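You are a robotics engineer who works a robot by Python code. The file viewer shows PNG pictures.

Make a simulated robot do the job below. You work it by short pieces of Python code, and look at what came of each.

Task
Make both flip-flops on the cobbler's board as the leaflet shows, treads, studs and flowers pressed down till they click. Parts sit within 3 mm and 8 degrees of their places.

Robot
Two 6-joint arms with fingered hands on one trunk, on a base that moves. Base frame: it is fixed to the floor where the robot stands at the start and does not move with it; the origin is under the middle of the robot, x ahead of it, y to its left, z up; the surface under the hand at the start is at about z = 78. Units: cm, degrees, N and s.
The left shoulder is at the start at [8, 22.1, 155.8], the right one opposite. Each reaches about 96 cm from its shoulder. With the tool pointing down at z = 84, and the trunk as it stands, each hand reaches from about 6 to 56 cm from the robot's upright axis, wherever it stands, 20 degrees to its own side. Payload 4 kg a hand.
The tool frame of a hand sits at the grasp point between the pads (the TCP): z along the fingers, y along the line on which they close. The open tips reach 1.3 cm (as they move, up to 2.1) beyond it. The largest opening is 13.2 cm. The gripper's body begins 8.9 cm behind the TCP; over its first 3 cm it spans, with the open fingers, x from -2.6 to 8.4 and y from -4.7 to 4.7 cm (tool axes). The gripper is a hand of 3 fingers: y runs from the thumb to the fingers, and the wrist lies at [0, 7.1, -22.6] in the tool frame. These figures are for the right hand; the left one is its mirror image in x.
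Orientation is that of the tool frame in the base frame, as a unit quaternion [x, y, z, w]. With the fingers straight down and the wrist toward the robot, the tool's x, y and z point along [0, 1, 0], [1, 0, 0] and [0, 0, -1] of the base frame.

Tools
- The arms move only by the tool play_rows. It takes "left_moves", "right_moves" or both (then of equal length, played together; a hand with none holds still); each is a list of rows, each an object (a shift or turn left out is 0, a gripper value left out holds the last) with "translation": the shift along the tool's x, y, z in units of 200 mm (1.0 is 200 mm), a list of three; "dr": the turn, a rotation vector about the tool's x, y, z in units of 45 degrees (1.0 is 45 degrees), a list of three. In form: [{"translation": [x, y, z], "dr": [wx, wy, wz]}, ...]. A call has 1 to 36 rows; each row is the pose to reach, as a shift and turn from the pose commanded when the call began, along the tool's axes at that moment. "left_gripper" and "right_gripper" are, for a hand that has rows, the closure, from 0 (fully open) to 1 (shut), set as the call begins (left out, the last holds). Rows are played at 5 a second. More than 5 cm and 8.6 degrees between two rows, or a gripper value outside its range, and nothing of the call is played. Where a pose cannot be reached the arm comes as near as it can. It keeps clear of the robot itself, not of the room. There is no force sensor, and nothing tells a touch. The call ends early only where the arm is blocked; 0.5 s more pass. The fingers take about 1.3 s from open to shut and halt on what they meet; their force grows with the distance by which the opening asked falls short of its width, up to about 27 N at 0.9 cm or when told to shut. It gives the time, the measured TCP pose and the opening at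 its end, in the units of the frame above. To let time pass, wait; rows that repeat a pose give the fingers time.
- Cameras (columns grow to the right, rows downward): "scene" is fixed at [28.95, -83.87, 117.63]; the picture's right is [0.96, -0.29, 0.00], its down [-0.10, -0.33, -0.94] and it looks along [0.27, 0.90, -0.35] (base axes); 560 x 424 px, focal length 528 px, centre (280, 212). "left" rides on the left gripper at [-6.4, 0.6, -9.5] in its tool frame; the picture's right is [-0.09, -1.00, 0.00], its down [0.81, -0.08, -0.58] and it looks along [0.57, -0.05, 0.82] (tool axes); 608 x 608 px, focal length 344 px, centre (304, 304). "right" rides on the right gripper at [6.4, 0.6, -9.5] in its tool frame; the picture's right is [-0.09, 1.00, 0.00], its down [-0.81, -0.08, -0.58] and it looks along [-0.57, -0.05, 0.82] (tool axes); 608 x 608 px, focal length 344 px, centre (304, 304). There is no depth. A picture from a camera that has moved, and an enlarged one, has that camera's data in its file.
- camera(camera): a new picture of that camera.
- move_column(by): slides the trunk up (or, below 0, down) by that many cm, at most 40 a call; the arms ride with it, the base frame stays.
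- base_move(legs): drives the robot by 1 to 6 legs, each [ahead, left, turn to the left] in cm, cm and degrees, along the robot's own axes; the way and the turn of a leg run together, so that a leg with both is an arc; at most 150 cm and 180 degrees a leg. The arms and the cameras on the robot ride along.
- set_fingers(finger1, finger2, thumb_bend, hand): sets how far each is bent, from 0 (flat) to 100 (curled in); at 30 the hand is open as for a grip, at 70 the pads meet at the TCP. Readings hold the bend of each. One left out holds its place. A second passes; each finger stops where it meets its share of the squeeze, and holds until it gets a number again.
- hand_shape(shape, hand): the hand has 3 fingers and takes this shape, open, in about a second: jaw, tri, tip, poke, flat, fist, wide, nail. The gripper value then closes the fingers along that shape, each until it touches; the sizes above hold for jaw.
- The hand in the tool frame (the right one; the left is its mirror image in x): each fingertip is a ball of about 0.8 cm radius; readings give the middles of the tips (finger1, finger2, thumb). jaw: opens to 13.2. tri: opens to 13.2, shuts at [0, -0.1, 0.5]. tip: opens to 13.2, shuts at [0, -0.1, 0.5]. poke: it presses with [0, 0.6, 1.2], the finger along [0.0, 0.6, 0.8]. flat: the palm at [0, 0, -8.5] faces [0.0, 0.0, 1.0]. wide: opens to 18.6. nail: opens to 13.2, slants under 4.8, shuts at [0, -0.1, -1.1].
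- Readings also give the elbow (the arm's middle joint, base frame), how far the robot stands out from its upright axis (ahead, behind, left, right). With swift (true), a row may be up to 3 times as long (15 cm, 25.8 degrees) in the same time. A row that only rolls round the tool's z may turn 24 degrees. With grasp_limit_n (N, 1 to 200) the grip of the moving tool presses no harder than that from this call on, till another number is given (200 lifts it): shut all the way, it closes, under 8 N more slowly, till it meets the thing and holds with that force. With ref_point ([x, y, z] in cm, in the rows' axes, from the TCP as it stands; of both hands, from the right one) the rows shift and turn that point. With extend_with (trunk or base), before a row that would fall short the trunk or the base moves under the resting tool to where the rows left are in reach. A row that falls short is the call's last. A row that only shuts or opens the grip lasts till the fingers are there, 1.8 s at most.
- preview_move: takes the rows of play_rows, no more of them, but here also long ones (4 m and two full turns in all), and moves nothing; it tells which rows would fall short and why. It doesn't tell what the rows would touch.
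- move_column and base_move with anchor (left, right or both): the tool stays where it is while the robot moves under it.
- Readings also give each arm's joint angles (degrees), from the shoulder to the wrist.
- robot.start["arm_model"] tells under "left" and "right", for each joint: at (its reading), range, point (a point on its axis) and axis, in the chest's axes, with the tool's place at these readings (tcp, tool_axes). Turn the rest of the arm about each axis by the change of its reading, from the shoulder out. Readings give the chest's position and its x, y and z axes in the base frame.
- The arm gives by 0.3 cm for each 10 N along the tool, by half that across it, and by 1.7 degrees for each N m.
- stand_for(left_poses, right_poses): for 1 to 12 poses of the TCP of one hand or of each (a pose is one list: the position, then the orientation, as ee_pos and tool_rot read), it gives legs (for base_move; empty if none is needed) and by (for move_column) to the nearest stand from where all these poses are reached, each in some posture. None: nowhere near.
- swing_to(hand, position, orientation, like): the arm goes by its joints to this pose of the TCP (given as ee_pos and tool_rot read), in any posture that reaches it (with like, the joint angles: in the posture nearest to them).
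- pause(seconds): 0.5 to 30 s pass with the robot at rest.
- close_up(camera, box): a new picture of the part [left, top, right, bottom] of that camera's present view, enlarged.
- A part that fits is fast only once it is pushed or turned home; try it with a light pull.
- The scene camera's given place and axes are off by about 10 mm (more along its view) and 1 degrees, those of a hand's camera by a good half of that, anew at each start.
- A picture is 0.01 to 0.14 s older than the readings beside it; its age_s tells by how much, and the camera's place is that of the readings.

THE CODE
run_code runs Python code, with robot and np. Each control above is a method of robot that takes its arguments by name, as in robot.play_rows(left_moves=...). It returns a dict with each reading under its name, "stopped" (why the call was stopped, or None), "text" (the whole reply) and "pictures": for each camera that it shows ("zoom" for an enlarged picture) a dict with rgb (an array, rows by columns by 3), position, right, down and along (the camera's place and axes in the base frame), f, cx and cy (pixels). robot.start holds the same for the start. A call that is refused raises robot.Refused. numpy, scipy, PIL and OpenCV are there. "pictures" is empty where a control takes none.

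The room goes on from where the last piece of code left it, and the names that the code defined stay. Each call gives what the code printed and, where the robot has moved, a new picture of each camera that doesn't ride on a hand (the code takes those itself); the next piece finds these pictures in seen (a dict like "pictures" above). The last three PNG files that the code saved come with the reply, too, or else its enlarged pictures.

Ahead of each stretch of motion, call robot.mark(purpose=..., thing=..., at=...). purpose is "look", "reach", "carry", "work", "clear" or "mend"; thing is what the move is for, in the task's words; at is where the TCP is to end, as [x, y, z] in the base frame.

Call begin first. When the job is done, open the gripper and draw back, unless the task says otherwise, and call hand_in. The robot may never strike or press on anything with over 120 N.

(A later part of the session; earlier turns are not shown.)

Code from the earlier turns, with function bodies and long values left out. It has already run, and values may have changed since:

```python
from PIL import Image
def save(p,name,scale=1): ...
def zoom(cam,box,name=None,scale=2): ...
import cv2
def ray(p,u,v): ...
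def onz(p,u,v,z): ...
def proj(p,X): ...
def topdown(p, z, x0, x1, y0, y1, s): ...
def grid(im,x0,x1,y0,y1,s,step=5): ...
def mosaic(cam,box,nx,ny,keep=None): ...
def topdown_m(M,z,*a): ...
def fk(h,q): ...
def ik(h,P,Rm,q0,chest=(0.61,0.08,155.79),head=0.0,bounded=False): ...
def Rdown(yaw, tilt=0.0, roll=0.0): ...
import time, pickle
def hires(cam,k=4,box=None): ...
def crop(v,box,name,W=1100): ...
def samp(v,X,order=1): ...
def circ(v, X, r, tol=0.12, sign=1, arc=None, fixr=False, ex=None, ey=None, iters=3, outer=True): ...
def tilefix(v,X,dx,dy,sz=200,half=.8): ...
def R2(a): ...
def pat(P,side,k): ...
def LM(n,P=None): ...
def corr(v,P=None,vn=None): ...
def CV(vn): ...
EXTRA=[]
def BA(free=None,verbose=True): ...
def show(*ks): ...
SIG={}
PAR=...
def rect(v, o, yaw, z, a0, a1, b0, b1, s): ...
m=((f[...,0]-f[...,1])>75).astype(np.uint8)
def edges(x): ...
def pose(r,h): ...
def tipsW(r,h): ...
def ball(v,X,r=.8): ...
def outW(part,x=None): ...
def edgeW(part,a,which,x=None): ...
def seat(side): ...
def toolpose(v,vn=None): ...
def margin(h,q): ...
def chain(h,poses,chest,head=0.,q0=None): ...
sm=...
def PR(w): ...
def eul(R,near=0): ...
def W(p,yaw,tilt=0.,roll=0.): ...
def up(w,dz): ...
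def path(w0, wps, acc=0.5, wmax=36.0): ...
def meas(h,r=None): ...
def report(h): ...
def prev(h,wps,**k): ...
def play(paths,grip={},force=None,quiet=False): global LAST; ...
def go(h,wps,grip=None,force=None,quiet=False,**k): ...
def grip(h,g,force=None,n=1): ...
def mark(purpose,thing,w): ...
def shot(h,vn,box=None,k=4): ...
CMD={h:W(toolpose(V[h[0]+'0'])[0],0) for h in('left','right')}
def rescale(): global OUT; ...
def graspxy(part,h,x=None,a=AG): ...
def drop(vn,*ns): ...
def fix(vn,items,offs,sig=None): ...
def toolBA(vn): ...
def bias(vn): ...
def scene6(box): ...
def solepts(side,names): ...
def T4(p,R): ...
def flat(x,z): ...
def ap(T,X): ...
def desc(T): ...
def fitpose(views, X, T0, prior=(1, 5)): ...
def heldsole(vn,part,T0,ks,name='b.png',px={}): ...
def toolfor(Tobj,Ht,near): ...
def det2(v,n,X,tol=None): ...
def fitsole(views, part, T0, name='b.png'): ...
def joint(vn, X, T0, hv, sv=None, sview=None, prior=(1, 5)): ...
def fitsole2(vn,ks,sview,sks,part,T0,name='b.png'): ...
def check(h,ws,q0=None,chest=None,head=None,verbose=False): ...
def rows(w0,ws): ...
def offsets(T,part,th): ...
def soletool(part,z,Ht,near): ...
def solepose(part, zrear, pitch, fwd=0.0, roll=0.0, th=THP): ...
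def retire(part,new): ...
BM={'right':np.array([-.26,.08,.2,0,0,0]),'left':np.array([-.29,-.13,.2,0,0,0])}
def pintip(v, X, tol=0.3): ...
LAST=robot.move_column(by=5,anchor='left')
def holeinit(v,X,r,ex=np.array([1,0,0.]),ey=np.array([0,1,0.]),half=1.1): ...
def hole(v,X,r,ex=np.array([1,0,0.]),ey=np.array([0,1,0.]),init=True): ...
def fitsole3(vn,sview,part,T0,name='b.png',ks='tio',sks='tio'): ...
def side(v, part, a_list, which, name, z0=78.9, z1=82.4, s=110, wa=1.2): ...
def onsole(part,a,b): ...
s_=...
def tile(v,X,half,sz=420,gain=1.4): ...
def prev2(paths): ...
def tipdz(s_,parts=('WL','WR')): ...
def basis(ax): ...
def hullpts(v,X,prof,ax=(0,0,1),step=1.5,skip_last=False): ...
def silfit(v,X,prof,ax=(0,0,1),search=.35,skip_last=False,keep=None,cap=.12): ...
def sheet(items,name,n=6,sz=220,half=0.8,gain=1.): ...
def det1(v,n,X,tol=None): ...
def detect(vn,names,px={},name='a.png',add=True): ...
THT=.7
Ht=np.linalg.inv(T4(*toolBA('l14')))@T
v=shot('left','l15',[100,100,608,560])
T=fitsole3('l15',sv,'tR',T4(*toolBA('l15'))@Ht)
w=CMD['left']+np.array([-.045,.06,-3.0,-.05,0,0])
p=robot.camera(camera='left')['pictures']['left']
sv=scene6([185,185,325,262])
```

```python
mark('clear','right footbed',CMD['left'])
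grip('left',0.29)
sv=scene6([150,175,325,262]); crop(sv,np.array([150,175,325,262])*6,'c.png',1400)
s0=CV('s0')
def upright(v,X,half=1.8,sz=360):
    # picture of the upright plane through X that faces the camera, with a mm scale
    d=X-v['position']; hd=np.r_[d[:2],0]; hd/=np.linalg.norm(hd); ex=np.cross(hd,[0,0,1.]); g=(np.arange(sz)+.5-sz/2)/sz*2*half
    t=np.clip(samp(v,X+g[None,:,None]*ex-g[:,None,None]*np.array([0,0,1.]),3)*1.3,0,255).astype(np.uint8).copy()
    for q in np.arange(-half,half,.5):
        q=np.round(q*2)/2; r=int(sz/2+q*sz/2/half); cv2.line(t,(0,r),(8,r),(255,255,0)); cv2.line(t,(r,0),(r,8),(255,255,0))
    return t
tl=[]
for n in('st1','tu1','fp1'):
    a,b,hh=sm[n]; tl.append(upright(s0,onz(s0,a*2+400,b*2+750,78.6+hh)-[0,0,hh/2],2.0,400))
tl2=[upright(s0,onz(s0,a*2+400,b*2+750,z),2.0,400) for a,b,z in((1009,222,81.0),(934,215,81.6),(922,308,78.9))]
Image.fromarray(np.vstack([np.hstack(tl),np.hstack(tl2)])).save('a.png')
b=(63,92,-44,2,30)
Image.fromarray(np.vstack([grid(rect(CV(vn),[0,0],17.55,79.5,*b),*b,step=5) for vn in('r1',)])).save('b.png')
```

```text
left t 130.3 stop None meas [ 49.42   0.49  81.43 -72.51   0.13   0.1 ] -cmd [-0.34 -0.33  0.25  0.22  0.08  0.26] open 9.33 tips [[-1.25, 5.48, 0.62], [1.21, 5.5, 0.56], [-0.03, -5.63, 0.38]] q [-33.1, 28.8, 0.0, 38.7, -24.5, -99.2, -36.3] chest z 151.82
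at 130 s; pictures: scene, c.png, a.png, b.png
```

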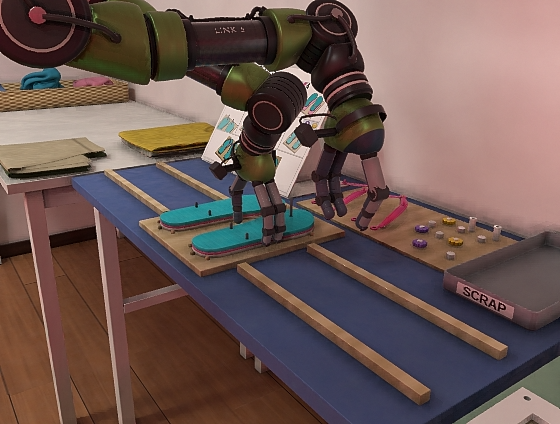

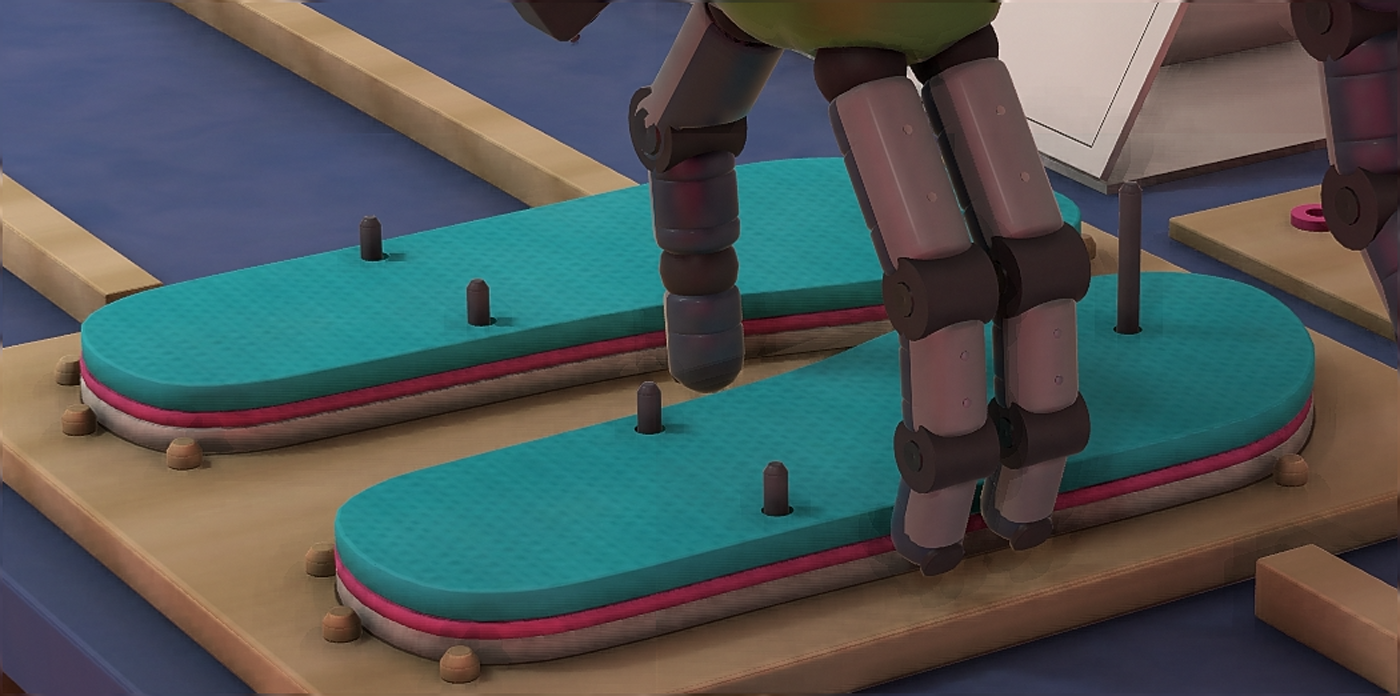

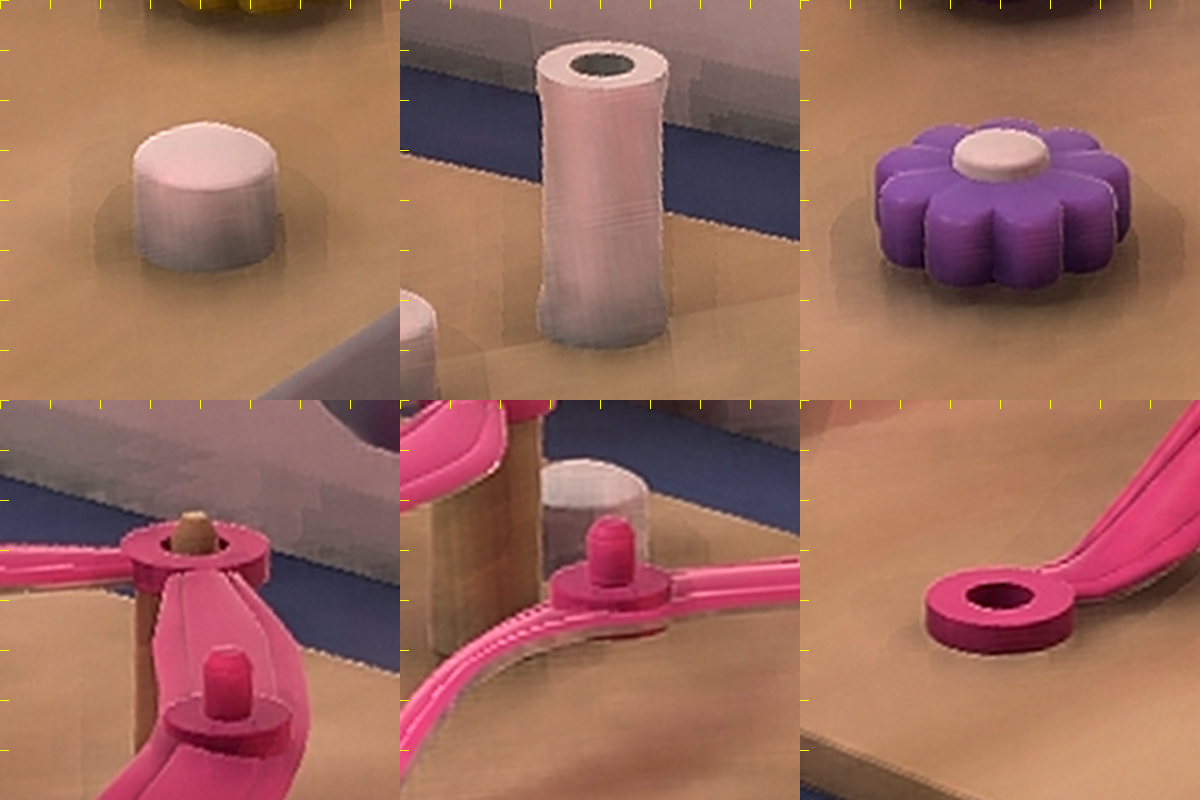

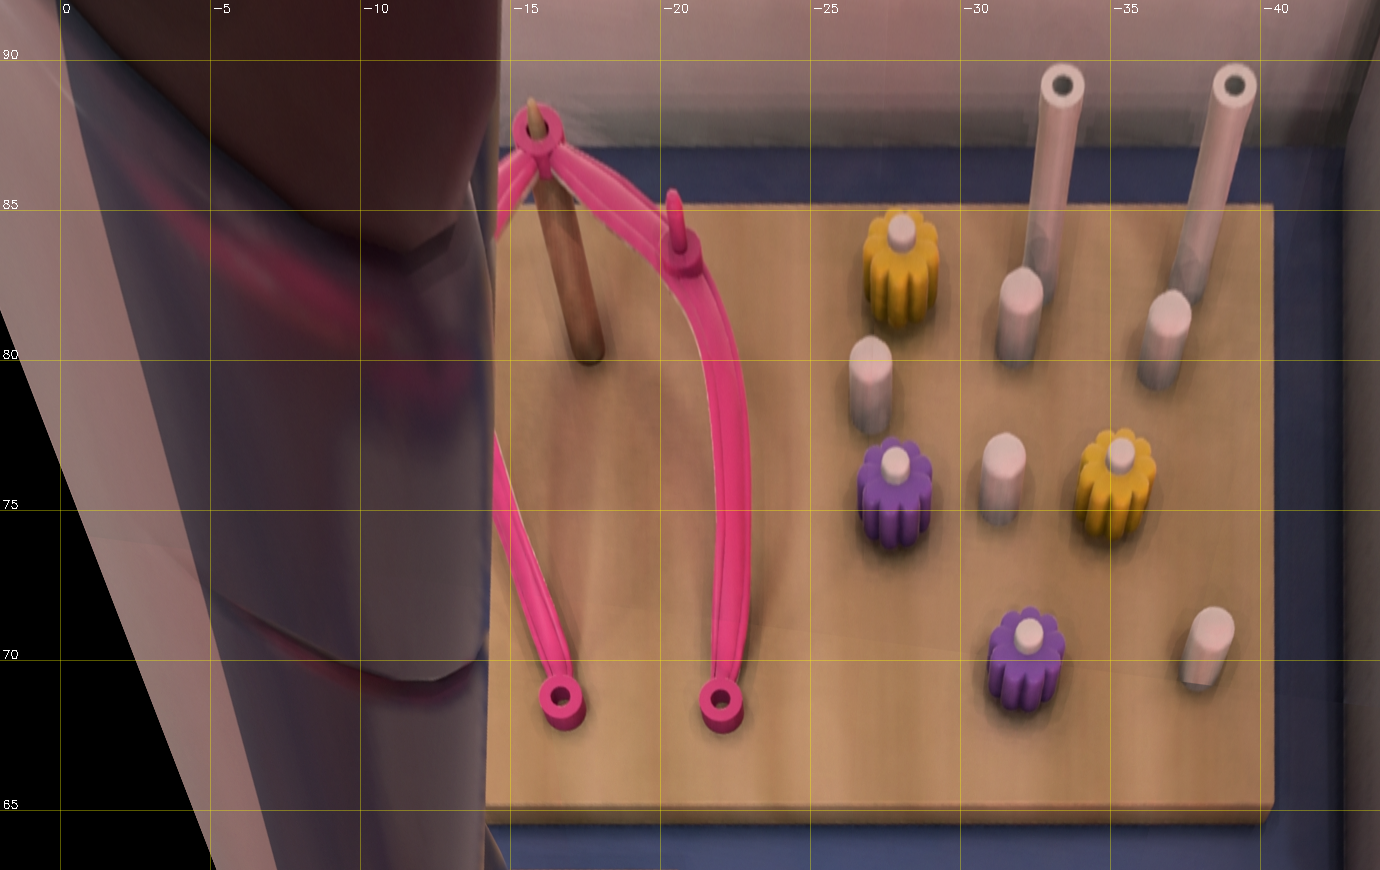

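```python
ZTR=PAR['ringAr'][2]-0.3; print('tray',ZTR)
STUD=[(.25,.93),(.58,.87),(.71,.79),(.71,0)]
TUBE=[(.66,2.6),(.66,0)]
def tri(obs):
    A=np.zeros((3,3));b=np.zeros(3)
    for v,uv in obs:
        d=ray(v,*uv); M=np.eye(3)-np.outer(d,d); wgt=(v['f']/np.linalg.norm(v['position']-[75,0,80])/v['k'])**2; A+=M*wgt; b+=M@v['position']*wgt
    X=np.linalg.solve(A,b); return X,[round(float(np.linalg.norm(np.cross(X-v['position'],ray(v,*uv)))),3) for v,uv in obs]
def uvf(X): return np.r_[R2(-17.55)@np.asarray(X)[:2],np.asarray(X)[2:]]
def xyf(u,v): return R2(17.55)@np.array([u,v])
SP={}; items=[]
views={'st':['s0','r1','r6'],'tu':['s0','r1','r6'],'fp':['s0','r1','r9'],'fy':['s0','r1','r6']}
for n in['tu1','tu2','st1','st2','st3','st4','st5','st6','fp1','fp2','fy1','fy2']:
    a,b,hh=sm[n]; vs=views[n[:2]]
    if n=='st6': vs=['l0','l3','r18']
    if n in('st5','fy2'): vs=['s0','r1','r9']
    X=onz(s0,a*2+400,b*2+750,ZTR+{'st':.88,'tu':2.6,'fp':.95,'fy':.95}[n[:2]])
    if n=='st6': X=onz(CV('l0'),55*2,103*2,ZTR+.88)
    for rep in range(2):
        obs=[];its=[]
        for vn in vs:
            v=CV(vn)
            if n[:2]=='st': c=silfit(v,X-[0,0,.88],STUD,search=.4 if rep==0 else .15); c['X']=c['X']+[0,0,.88]; c['uv']=proj(v,c['X'])
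            elif n[:2]=='tu': c=circ(v,holeinit(v,X,.32,half=1.0),.32,tol=.08,fixr=True)
            else: c=silfit(v,X,[(.42,0),(.48,-.08)],search=.4 if rep==0 else .15)
            obs.append((v,c['uv'])); its.append((n+' '+vn,v,c))
        X,r=tri(obs)
    items+=its; SP[n]=X; print(n,X,uvf(X),r)
sheet(items,'a.png',9,160,half=1.3)
```

```text
tray 78.61182096364438
tu1 [ 91.92  -10.845  81.189] [ 84.371 -38.058  81.189] [0.106, 0.023, 0.048]
tu2 [90.17  -6.005 81.268] [ 84.162 -32.915  81.268] [0.012, 0.006, 0.011]
st1 [ 79.427 -15.232  79.544] [ 71.137 -38.473  79.544] [0.013, 0.006, 0.01]
st2 [82.813 -6.837 79.554] [ 76.897 -31.49   79.554] [0.027, 0.013, 0.022]
st3 [ 89.003 -10.693  79.554] [ 81.636 -37.033  79.554] [0.02, 0.013, 0.02]
st4 [88.216 -5.743 79.562] [ 82.378 -32.076  79.562] [0.021, 0.016, 0.023]
st5 [84.527 -1.618 79.553] [ 80.105 -27.03   79.553] [0.006, 0.013, 0.012]
st6 [83.258 18.761 79.562] [85.04  -7.217 79.562] [0.017, 0.033, 0.041]
fp1 [77.017 -9.482 79.726] [ 70.573 -32.264  79.726] [0.027, 0.015, 0.008]
fp2 [81.076 -3.571 79.729] [ 76.225 -27.853  79.729] [0.037, 0.009, 0.008]
fy1 [ 83.624 -10.561  79.729] [ 76.547 -35.285  79.729] [0.046, 0.008, 0.017]
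fy2 [88.448 -1.457 79.697] [ 83.891 -28.06   79.697] [0.005, 0.007, 0.005]
at 130 s; pictures: a.png
```

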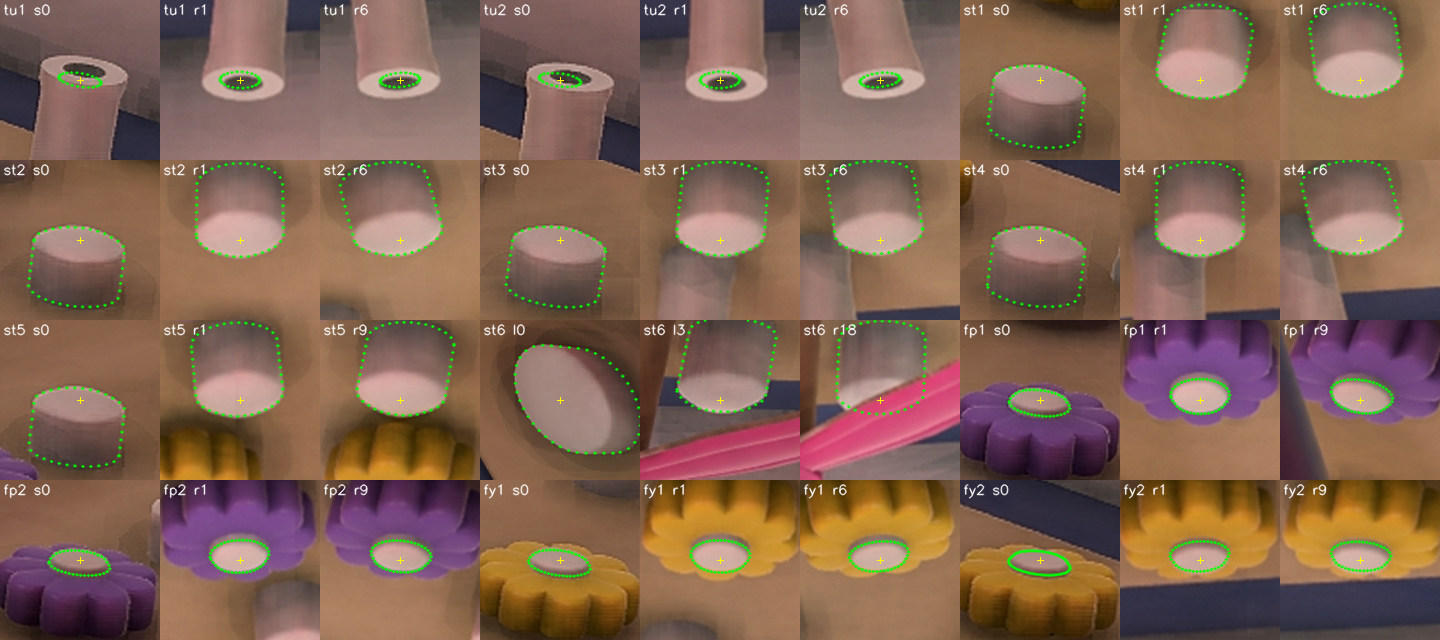

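```python
ZTR=78.66
us=np.arange(68.5,85,.08); vs_=np.arange(-24.5,-1,.08); zs=np.arange(78.6,82.8,.08)
G=np.stack(np.meshgrid(us,vs_,zs,indexing='ij'),-1).reshape(-1,3); G[:,:2]=G[:,:2]@R2(17.55).T
alive=np.arange(len(G)); viol=np.zeros(len(G),np.int8); hit=np.zeros(len(G),np.int8)
use=['s0','l0','r1','r9','r11','r12','r18','l14','l15','l8','l9','l3','r4','r20','l10']
for vn in use:
    v=CV(vn); f=v['rgb'].astype(np.float32)+1; r_,g_,b_=f[...,0],f[...,1],f[...,2]
    bg=((r_>g_*1.02)&(r_<g_*1.5)&(g_>b_*.93)&(g_>70)); bg=cv2.erode(bg.astype(np.uint8),np.ones((2,2),np.uint8))>0
    pk_=(r_>g_*1.7)&(r_>90)
    uv=proj(v,G[alive]); ok=(uv[:,0]>0)&(uv[:,1]>0)&(uv[:,0]<bg.shape[1])&(uv[:,1]<bg.shape[0]); ii=uv[ok].astype(int)
    viol[alive[ok]]+=bg[ii[:,1],ii[:,0]]; hit[alive[ok]]+=pk_[ii[:,1],ii[:,0]]
    if vn=='s0': viol[alive[ok]]+=bg[ii[:,1],ii[:,0]]
    alive=alive[viol[alive]<2]
keep=alive[(hit[alive]>=5)]
Q=G[keep].copy(); Q[:,:2]=Q[:,:2]@R2(-17.55).T; print(len(Q))
import matplotlib; matplotlib.use('Agg'); import matplotlib.pyplot as plt
fig,ax=plt.subplots(1,2,figsize=(15,8),gridspec_kw={'width_ratios':[2.2,1]})
o_=np.argsort(Q[:,2]); s_=ax[0].scatter(Q[o_,1],Q[o_,0],c=Q[o_,2],s=3,cmap='jet'); ax[0].invert_xaxis(); ax[0].set_aspect('equal'); ax[0].grid(); plt.colorbar(s_)
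m=Q[:,1]<-19; ax[1].scatter(Q[m,2],Q[m,0],c=Q[m,1],s=2); ax[1].set_aspect('equal'); ax[1].grid()
plt.tight_layout(); plt.savefig('a.png',dpi=95); plt.close()
```

```text
231210
Traceback (most recent call last):
  File "code86", line 17, in <module>
    import matplotlib; matplotlib.use('Agg'); import matplotlib.pyplot as plt
    ^^^^^^^^^^^^^^^^^
ModuleNotFoundError: No module named 'matplotlib'
at 130 s; pictures: none, as the robot has not moved
```

```python
keep=alive[(hit[alive]>=9)&(viol[alive]<1)]
Q=G[keep].copy(); Q[:,:2]=Q[:,:2]@R2(-17.55).T; print(len(Q))
def plot2(x,y,c,xr,yr,s,flipx=False,cr=None):
    Wd=int((xr[1]-xr[0])*s); Hh=int((yr[1]-yr[0])*s); im=np.full((Hh,Wd,3),40,np.uint8)
    cr=cr or (c.min(),c.max()); col=cv2.applyColorMap(np.clip((c-cr[0])/(cr[1]-cr[0])*255,0,255).astype(np.uint8),cv2.COLORMAP_JET)[:,0,::-1]
    X=((xr[1]-x) if flipx else (x-xr[0]))*s; Y=(yr[1]-y)*s
    for i in np.argsort(c): cv2.rectangle(im,(int(X[i])-1,int(Y[i])-1),(int(X[i])+2,int(Y[i])+2),col[i].tolist(),-1)
    for g in np.arange(np.ceil(xr[0]),xr[1]):
        q=int(((xr[1]-g) if flipx else (g-xr[0]))*s); cv2.line(im,(q,0),(q,Hh),(110,110,110),1); cv2.putText(im,'%d'%g,(q+2,12),0,.38,(255,255,255),1)
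    for g in np.arange(np.ceil(yr[0]),yr[1]):
        q=int((yr[1]-g)*s); cv2.line(im,(0,q),(Wd,q),(110,110,110),1); cv2.putText(im,'%d'%g,(2,q-2),0,.38,(255,255,255),1)
    return im
m=Q[:,1]<-19
Image.fromarray(np.hstack([plot2(Q[:,1],Q[:,0],Q[:,2],(-24.5,-1),(68.5,85),48,True),plot2(Q[m,2],Q[m,0],Q[m,1],(78,83),(68.5,85),48)])).save('a.png')
```

```text
77332
at 130 s; pictures: a.png
```

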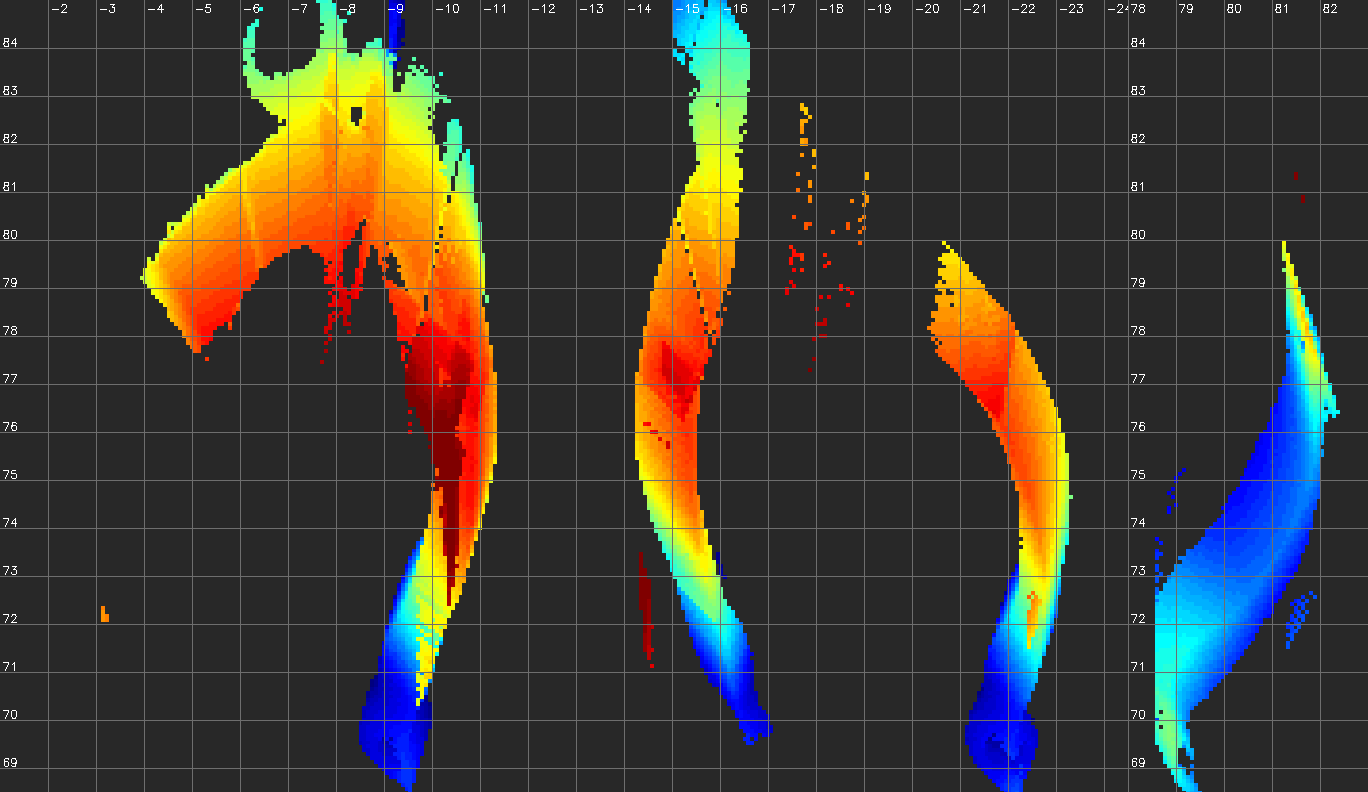

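```python
TH=17.55
def Wt(u,v,z,psi,tilt=0.,roll=0.): return W([*xyf(u,v),z],TH+psi,tilt,roll)
tg={'tu1':Wt(84.4,-38,81,115),'fy2':Wt(83.9,-28,80,115),'st6':Wt(85,-7.2,80,130),'strapB':Wt(76.3,-6.9,82,90),'st1':Wt(71,-38.5,86,115),
'Ro':Wt(44.2,-17.6,86,116),'Lo':Wt(44.2,2.2,86,116),'Li':Wt(44.2,-3.3,86,116),'Lt':Wt(56.8,-2.9,90,116),'sL':Wt(50.5,-1.2,88,90)}
res=[]
q00=np.array([-20,10,0,75,-40,-85,-90.])
for su in(24,28,32,36):
    for sv_ in(-30,-22,-14):
        for Hh in(135,141,147,152):
            sh=xyf(su,sv_); ch=np.r_[sh-R2(TH)@[7.42,-22.09],Hh]; mm=[]
            for n,w in tg.items():
                q,e=ik('right',*PR(w),q00,ch,TH); mm.append(-50 if e>.05 else min(margin('right',q),(q[3]-15)/1.5))
            res.append((round(min(mm)),su,sv_,Hh,list(tg)[int(np.argmin(mm))]))
for r in sorted(res,reverse=True)[:16]: print(r)
print('right shoulder now',uvf([8,-22.1,LAST['chest position'][2]]))
```

```text
(-2, 32, -14, 152, 'sL')
(-5, 36, -14, 152, 'sL')
(-7, 32, -22, 152, 'sL')
(-7, 28, -14, 147, 'sL')
(-9, 32, -14, 147, 'sL')
(-10, 36, -22, 152, 'sL')
(-12, 36, -14, 147, 'sL')
(-12, 28, -22, 147, 'sL')
(-13, 24, -14, 141, 'sL')
(-15, 32, -22, 147, 'sL')
(-15, 28, -14, 141, 'sL')
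(-17, 36, -22, 147, 'sL')
(-17, 32, -30, 147, 'sL')
(-18, 32, -14, 141, 'sL')
(-18, 24, -22, 141, 'sL')
(-19, 36, -30, 147, 'sL')
right shoulder now [  0.964 -23.484 151.82 ]
at 130 s; pictures: none, as the robot has not moved
```

```python
tg['sL']=Wt(50.5,-1.2,86.8,90); tg['Lt']=Wt(56.8,-2.9,89,125); tg['Lo']=Wt(44.2,2.2,85,116); tg['Li']=Wt(44.2,-3.3,85,116); tg['Ro']=Wt(44.2,-17.6,85,116); tg['tu1']=Wt(84.4,-38,81,125); tg['st3']=Wt(81.6,-37,80,115); tg['st6']=Wt(85,-7.2,80,130)
res=[]
for su in(30,33,36,39):
    for sv_ in(-18,-14,-10,-6):
        for Hh in(149,152,155):
            sh=xyf(su,sv_); ch=np.r_[sh-R2(TH)@[7.42,-22.09],Hh]; mm=[]
            for n,w in tg.items():
                q,e=ik('right',*PR(w),q00,ch,TH); mm.append(-50 if e>.05 else min(margin('right',q),(q[3]-15)/1.5))
            res.append((round(min(mm)),su,sv_,Hh,dict(zip(tg,np.round(mm).astype(int).tolist()))))
for r in sorted(res,key=lambda r:-r[0])[:10]: print(r)
for a,b in((85,250),(125,280),(160,890),(205,890),(172,525),(178,563)):
    d=ray(s0,a*2+400,b*2+750); o=uvf(s0['position']); d=uvf(d); print((a,b),[np.round(o+d*(u-o[0])/d[0],1).tolist() for u in(33,35,38)])
```

```text
(6, 36, -10, 155, {'tu1': 8, 'fy2': 16, 'st6': 20, 'strapB': 30, 'st1': 34, 'Ro': 21, 'Lo': 9, 'Li': 14, 'Lt': 28, 'sL': 6, 'st3': 13})
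(4, 33, -6, 149, {'tu1': 13, 'fy2': 22, 'st6': 28, 'strapB': 26, 'st1': 27, 'Ro': 23, 'Lo': 9, 'Li': 19, 'Lt': 29, 'sL': 4, 'st3': 18})
(4, 39, -10, 155, {'tu1': 18, 'fy2': 23, 'st6': 26, 'strapB': 28, 'st1': 31, 'Ro': 17, 'Lo': 5, 'Li': 10, 'Lt': 26, 'sL': 4, 'st3': 21})
(3, 33, -10, 152, {'tu1': 9, 'fy2': 17, 'st6': 20, 'strapB': 27, 'st1': 34, 'Ro': 22, 'Lo': 8, 'Li': 15, 'Lt': 27, 'sL': 3, 'st3': 15})
(3, 36, -6, 149, {'tu1': 22, 'fy2': 28, 'st6': 34, 'strapB': 24, 'st1': 24, 'Ro': 19, 'Lo': 5, 'Li': 14, 'Lt': 26, 'sL': 3, 'st3': 25})
(2, 36, -14, 155, {'tu1': 15, 'fy2': 19, 'st6': 17, 'strapB': 28, 'st1': 40, 'Ro': 21, 'Lo': 6, 'Li': 10, 'Lt': 23, 'sL': 2, 'st3': 18})
(1, 30, -10, 149, {'tu1': 9, 'fy2': 17, 'st6': 20, 'strapB': 25, 'st1': 34, 'Ro': 25, 'Lo': 7, 'Li': 15, 'Lt': 24, 'sL': 1, 'st3': 15})
(1, 36, -10, 152, {'tu1': 19, 'fy2': 25, 'st6': 27, 'strapB': 25, 'st1': 31, 'Ro': 18, 'Lo': 4, 'Li': 10, 'Lt': 25, 'sL': 1, 'st3': 22})
(0, 39, -14, 155, {'tu1': 22, 'fy2': 25, 'st6': 24, 'strapB': 25, 'st1': 37, 'Ro': 18, 'Lo': 3, 'Li': 6, 'Lt': 20, 'sL': 0, 'st3': 25})
(-1, 33, -14, 152, {'tu1': 16, 'fy2': 19, 'st6': 18, 'strapB': 25, 'st1': 39, 'Ro': 23, 'Lo': 4, 'Li': 9, 'Lt': 21, 'sL': -1, 'st3': 19})
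(85, 250) [[33.0, 34.0, 73.2], [35.0, 41.6, 70.5], [38.0, 53.0, 66.5]]
(125, 280) [[33.0, 23.9, 73.9], [35.0, 30.9, 71.2], [38.0, 41.4, 67.2]]
(160, 890) [[33.0, 33.8, 9.9], [35.0, 41.4, 3.2], [38.0, 52.8, -6.7]]
(205, 890) [[33.0, 19.8, 20.2], [35.0, 26.6, 14.2], [38.0, 36.7, 5.2]]
(172, 525) [[33.0, 18.6, 55.7], [35.0, 25.2, 51.9], [38.0, 35.2, 46.2]]
(178, 563) [[33.0, 18.0, 52.6], [35.0, 24.7, 48.7], [38.0, 34.6, 42.7]]
at 130 s; pictures: none, as the robot has not moved
```

```python
c0=CMD['left'].copy(); parkL=W([36.5,36,92],-72)
wl=[(up(c0,5.2),8),(W([43,19,87.3],-72),17),(parkL,17)]
check('left',path(c0,wl))
if prev('left',wl):
    mark('clear','right footbed',parkL)
    go('left',wl)
    mark('reach','toe post',W(SP['tu2'],0))
    LAST=robot.base_move(legs=[[18.3,1.3,52.5]],anchor='right'); print(LAST['text'])
    report('right')
```

```text
min margin 3 max err 0.00 max step 7
17 rows; every row is in reach
left t 134.4 stop None meas [ 36.03  35.86  92.25 -72.05  -0.06   0.36] -cmd [-0.47 -0.14  0.25 -0.05 -0.06  0.36] open 9.32 tips [[-1.25, 5.48, 0.62], [1.21, 5.5, 0.56], [-0.03, -5.63, 0.38]] q [13.0, -11.1, 0.0, 108.6, -40.6, -98.8, -91.0] chest z 151.82
time: 142.3
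left_ee_pos: [8.65, 59.21, 92.21]
left_tool_rot: [0.817, 0.577, -0.001, -0.002]
left_opening: 9.32
left_shape: jaw
left_bend: [41.0, 42.0, 42.0]
left_fingertips: [[-1.25, 5.48, 0.62], [1.21, 5.5, 0.56], [-0.03, -5.63, 0.38]]
left_joint angles: [12.9, -11.0, 0.0, 108.3, -40.7, -98.9, -90.9]
left_elbow: [1.05, 25.46, 114.2]
right_ee_pos: [56.57, -22.18, 91.3]
right_tool_rot: [-0.149, 0.989, 0.002, 0.0]
right_opening: 3.66
right_shape: jaw
right_bend: [59.0, 59.0, 59.0]
right_fingertips: [[1.16, 2.6, 0.49], [-1.19, 2.6, 0.6], [0.01, -2.73, 0.38]]
right_joint angles: [98.2, -21.5, 0.0, 115.2, -20.1, -58.8, -147.7]
right_elbow: [30.35, 9.24, 115.9]
trunk travel left (down, up): [-77.1, 6.9]
robot x, y, heading: [15.1, 9.15, 52.5]
stands out: [43.7, 29.0, 43.5, 57.8]
chest position: [15.27, 9.02, 151.79]
chest axes: [[0.6074, 0.7944, -0.0004], [-0.7944, 0.6074, 0.0001], [0.0003, 0.0003, 1.0]]
right t 142.3 stop None meas [ 56.57 -22.18  91.3  107.14  -0.03  -0.23] -cmd [-0.43 -0.18  0.3   0.14 -0.03 -0.23] open 3.66 tips [[1.16, 2.6, 0.49], [-1.19, 2.6, 0.6], [0.01, -2.73, 0.38]] q [98.2, -21.5, 0.0, 115.2, -20.1, -58.8, -147.7] chest z 151.79
at 142 s; pictures: scene
```

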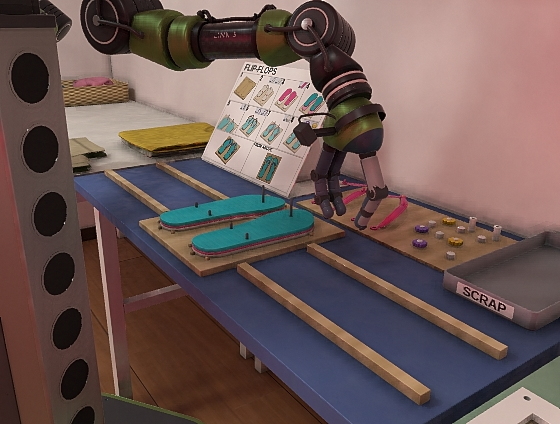

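```python
CMD['left']=meas('left')
LAST=robot.hand_shape(shape='tri',hand='right'); report('right')
print(uvf(SP['tu1']),uvf(SP['tu2']))
SP['tu1']=onz(CV('r1'),*circ(CV('r1'),holeinit(CV('r1'),SP['tu1'],.32,half=1.0),.32,tol=.08,fixr=True)['uv'],81.27); print(uvf(SP['tu1']))
hov=W([*SP['tu2'][:2],85.3],TH+125)-BM['right']
c0=CMD['right'].copy(); wr=[(up(hov,2.5),17),(hov,6)]
check('right',path(c0,wr+[(up(hov,-4.2),5)]),verbose=True)
prev('right',wr+[(up(hov,-4.2),5)])
```

```text
right t 143.2 stop None meas [ 56.59 -22.16  91.3  107.14  -0.03  -0.23] -cmd [-0.41 -0.16  0.3   0.14 -0.03 -0.23] open 13.17 tips [[1.16, 7.32, 0.61], [-1.23, 7.25, 0.58], [0.06, -7.28, 0.49]] q [98.1, -21.5, 0.0, 115.2, -20.1, -58.8, -147.6] chest z 151.79
[ 84.371 -38.058  81.189] [ 84.162 -32.915  81.268]
[ 84.167 -38.034  81.27 ]
[[  58  -22   91  108    0    0   95  -21  114  -22  -59 -145    0   12]
 [  59  -21   91  110    0    0   91  -20  113  -23  -60 -143    0   16]
 [  62  -20   90  113    0    0   86  -18  111  -25  -61 -140    0   21]
 [  65  -18   90  116    0    0   81  -15  108  -26  -61 -138    0   26]
 [  68  -17   90  119    0    0   76  -12  106  -26  -62 -137    0   31]
 [  71  -15   90  122    0    0   72   -9  102  -27  -62 -136    0   35]
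 [  74  -14   89  125    0    0   69   -6   98  -27  -62 -135    0   37]
 [  77  -12   89  129    0    0   66   -3   94  -27  -61 -135    0   37]
 [  80  -11   89  132    0    0   63    1   90  -27  -60 -136    0   36]
 [  83   -9   88  135    0    0   61    5   85  -27  -59 -136    0   36]
 [  86   -8   88  138    0    0   59    9   79  -27  -57 -136    0   36]
 [  89   -7   88  141    0    0   57   13   73  -27  -55 -136    0   36]
 [  90   -6   87  142    0    0   57   15   68  -27  -52 -136    0   36]
 [  90   -6   86  143    0    0   57   16   65  -28  -50 -135    0   37]
 [  90   -6   85  143    0    0   57   17   63  -28  -48 -134    0   38]
 [  90   -6   84  143    0    0   57   18   60  -29  -47 -132    0   40]
 [  90   -6   83  143    0    0   57   18   57  -30  -45 -131    0   41]
 [  90   -6   82  143    0    0   57   19   54  -31  -43 -129    0   43]
 [  90   -6   81  143    0    0   57   20   53  -32  -42 -128    0   44]
 [  90   -6   81  143    0    0   57   20   52  -32  -41 -128    0   44]]
min margin 12 max err 0.00 max step 6
20 rows; every row is in reach
at 143 s; pictures: scene
```

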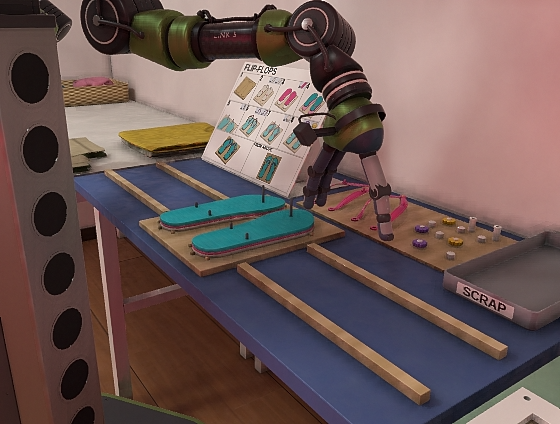

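```python
mark('reach','toe post',up(hov,-4.1))
go('right',wr,grip=0.77,force=6)
v=shot('right','r21'); crop(v,[0,0,2432,2432],'a.png',1216)
sv=scene6([440,150,540,262]); crop(sv,np.array([440,150,540,262])*6,'c.png',1000)
```

```text
right t 147.9 stop None meas [ 89.79  -5.93  85.58 142.57   0.05   0.1 ] -cmd [-0.64  0.13  0.41  0.02  0.05  0.1 ] open 3.21 tips [[1.2, 2.32, 0.52], [-1.2, 2.33, 0.46], [0.02, -2.39, 0.41]] q [56.9, 14.8, 0.0, 67.6, -27.1, -50.6, -135.5] chest z 151.87
r21 cam-derived pose - cmd [-0.5   0.11  0.4   0.11  0.06  0.06]
at 148 s; pictures: scene, a.png, c.png
```

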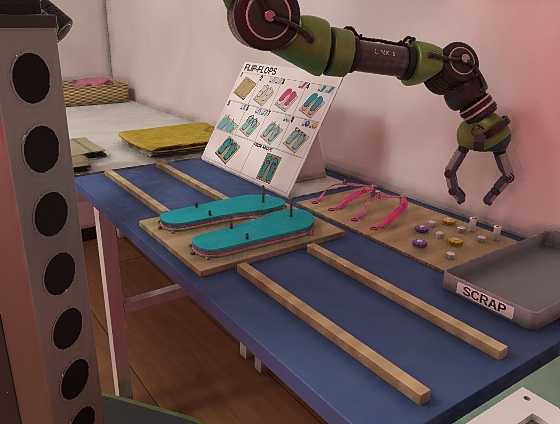

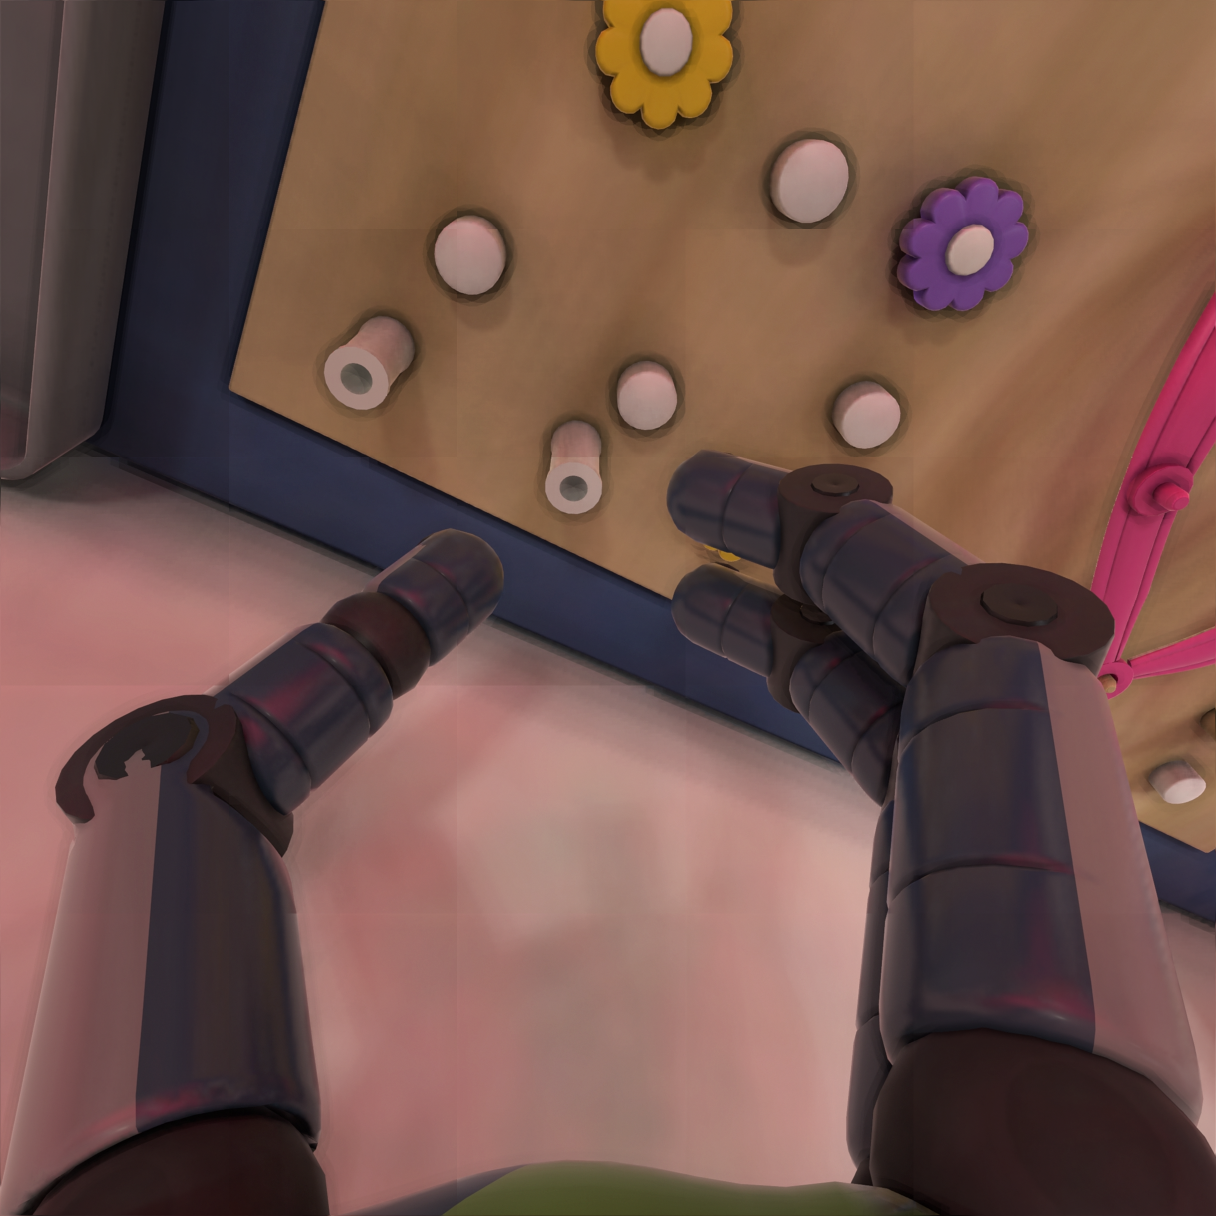

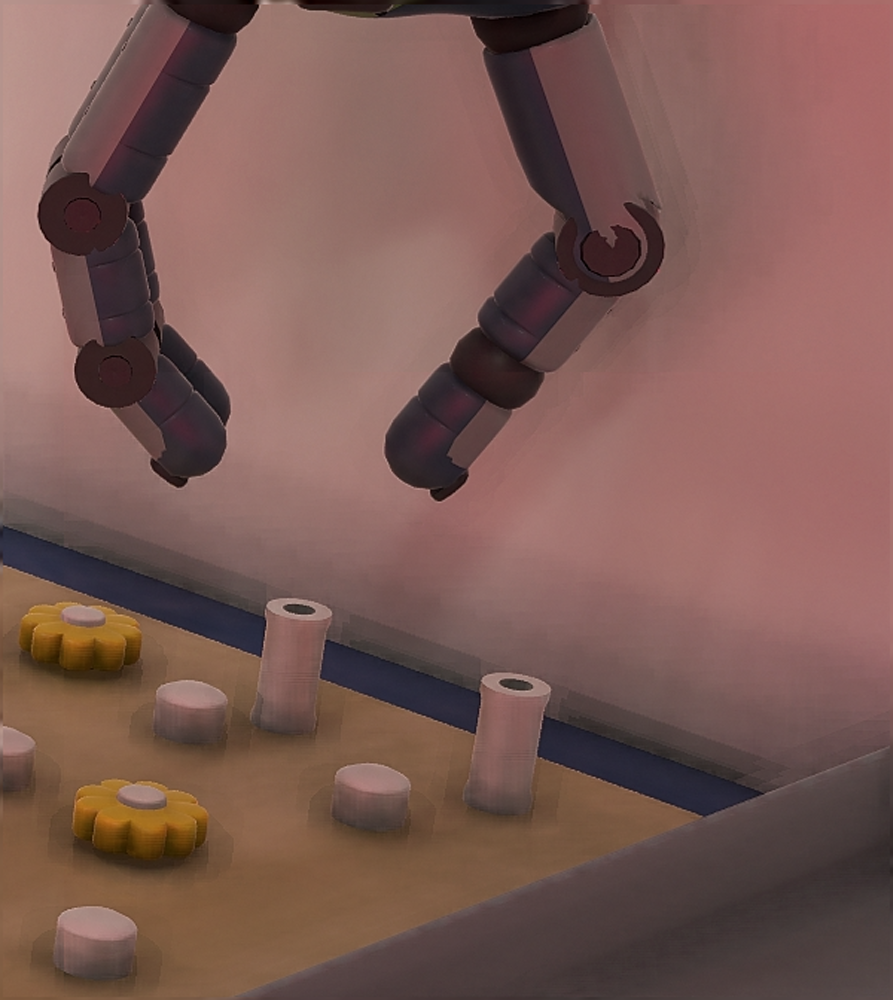

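```python
STUDT=[(r,z-.88) for r,z in STUD]
TUBET=[(.66,0),(.66,-2.61)]
KNOB=[(.42,0),(.48,-.08)]
det1_b=det1
def det1(v,n,X,tol=None):
    if n[:2]=='st': return silfit(v,X,STUDT,search=tol or .35)
    if n[:2]=='tu':
        c=silfit(v,X,[(.66,0)],search=tol or .35)
        if v['cam']!='scene': c=circ(v,c['X'],.32,tol=.06,fixr=True)
        return c
    if n[:2] in('fp','fy'): return silfit(v,X,KNOB,search=tol or .35)
    return det1_b(v,n,X,tol)
for n in SP: PAR[n]=SP[n].copy()
it=[]
for vn,ns in(('s0',['tu1','tu2','st1','st2','st3','st4','st5','fp1','fp2','fy1','fy2']),('r1',['tu1','tu2','st1','st2','st3','st4','st5','fp1','fp2','fy1','fy2']),('r6',['tu1','tu2','st1','st2','st3','st4','fp1','fy1']),('r9',['st5','fp2','fy2']),('l0',['st6']),('l3',['st6']),('r21',['tu1','tu2','st2','st3','st4','st5','st6','fp2','fy1'])):
    it+=detect(vn,ns,name=None)
    for n in ns: SIG[vn,n]=.2
sheet(it,'a.png',9,160,half=1.3)
EXTRA.append(lambda P:np.array([P['st%d'%i][2]-P['st1'][2] for i in range(2,7)]+[P[n][2]-P['fp1'][2] for n in('fp2','fy1','fy2')]+[P['tu1'][2]-P['tu2'][2]])/0.01)
t=time.time(); BA(); print(time.time()-t); show('m_scene','m_right','pat','WR','WL','zWR',*SP); print(bias('r21'))
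```

```text
tu1 [ 0.22 -0.06  0.01] q 0.497; tu2 [ 0.16 -0.04  0.04] q 0.524; st1 [ 0.01 -0.01 -0.01] q 0.396; st2 [ 0.02 -0.01 -0.01] q 0.364; st3 [ 0.02 -0.01 -0.01] q 0.376; st4 [ 0.02 -0.01 -0.01] q 0.361; st5 [ 0.01 -0.   -0.01] q 0.377; fp1 [-0.   -0.01 -0.03] q 0.515; fp2 [-0.01 -0.01 -0.03] q 0.477; fy1 [-0.   -0.01 -0.04] q 0.551; fy2 [ 0.01 -0.    0.  ] q 0.540; 
tu1 [0.01 0.05 0.04] q 0.020; tu2 [0.07 0.13 0.04] q 0.018; st1 [ 0. -0. -0.] q 0.418; st2 [-0.01 -0.01 -0.01] q 0.346; st3 [-0.01 -0.01 -0.01] q 0.377; st4 [-0.01 -0.01 -0.01] q 0.363; st5 [-0.01  0.   -0.01] q 0.403; fp1 [0.01 0.01 0.01] q 0.498; fp2 [0.   0.01 0.  ] q 0.488; fy1 [ 0.01 -0.01  0.  ] q 0.514; fy2 [-0.01  0.   -0.01] q 0.514; 
tu1 [0.08 0.03 0.03] q 0.018; tu2 [0.06 0.07 0.04] q 0.018; st1 [0.   0.01 0.  ] q 0.364; st2 [0.01 0.02 0.01] q 0.308; st3 [0.01 0.02 0.01] q 0.321; st4 [0.01 0.02 0.01] q 0.322; fp1 [0.01 0.03 0.01] q 0.464; fy1 [0.   0.02 0.01] q 0.469; 
st5 [0.01 0.   0.01] q 0.412; fp2 [ 0.01 -0.    0.01] q 0.476; fy2 [ 0.01 -0.    0.01] q 0.484; 
st6 [-0.01  0.02  0.01] q 0.480; 
st6 [ 0.03 -0.    0.02] q 0.361; 
tu1 [0.23 0.02 0.12] q 0.001; tu2 [ 0.24 -0.01  0.1 ] q 0.001; st2 [-0.02 -0.08 -0.06] q 0.531; st3 [-0.02 -0.08 -0.05] q 0.570; st4 [-0.02 -0.07 -0.05] q 0.535; st5 [-0.03 -0.07 -0.05] q 0.484; st6 [-0.05 -0.04 -0.04] q 0.353; fp2 [-0.04 -0.08 -0.06] q 0.534; fy1 [-0.03 -0.09 -0.06] q 0.715; 
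cost 67.5 n 495
26.646482706069946
m_scene [-1.489  1.399  0.263  0.249  0.939 -0.341] +- [0.084 0.055 0.086 0.022 0.043 0.025]
m_right [ 0.194  0.166 -0.758 -0.701  0.654  0.487] +- [0.037 0.039 0.045 0.041 0.052 0.051]
pat [12.626  0.605 -4.91 ] +- [0.011 0.004 0.006]
WR [57.91   5.214 16.718] +- [0.033 0.041 0.106]
WL [55.012 14.39  18.304] +- [0.028 0.031 0.095]
zWR [79.857] +- [0.047]
tu1 [ 92.083 -10.797  81.201] +- [0.052 0.047 0.048]
tu2 [90.514 -5.866 81.203] +- [0.047 0.045 0.048]
st1 [ 79.423 -15.248  79.549] +- [0.047 0.042 0.047]
st2 [82.825 -6.849 79.548] +- [0.041 0.04  0.047]
st3 [ 89.015 -10.7    79.547] +- [0.048 0.045 0.047]
st4 [88.236 -5.745 79.55 ] +- [0.045 0.043 0.047]
st5 [84.53  -1.62  79.549] +- [0.041 0.041 0.047]
st6 [83.262 18.764 79.552] +- [0.043 0.042 0.047]
fp1 [77.04  -9.475 79.721] +- [0.045 0.04  0.047]
fp2 [81.079 -3.583 79.723] +- [0.04  0.039 0.047]
fy1 [ 83.624 -10.576  79.724] +- [0.044 0.042 0.047]
fy2 [88.41  -1.475 79.717] +- [0.056 0.046 0.047]
[-0.473  0.181  0.443  0.085  0.051  0.102]
at 148 s; pictures: a.png
```

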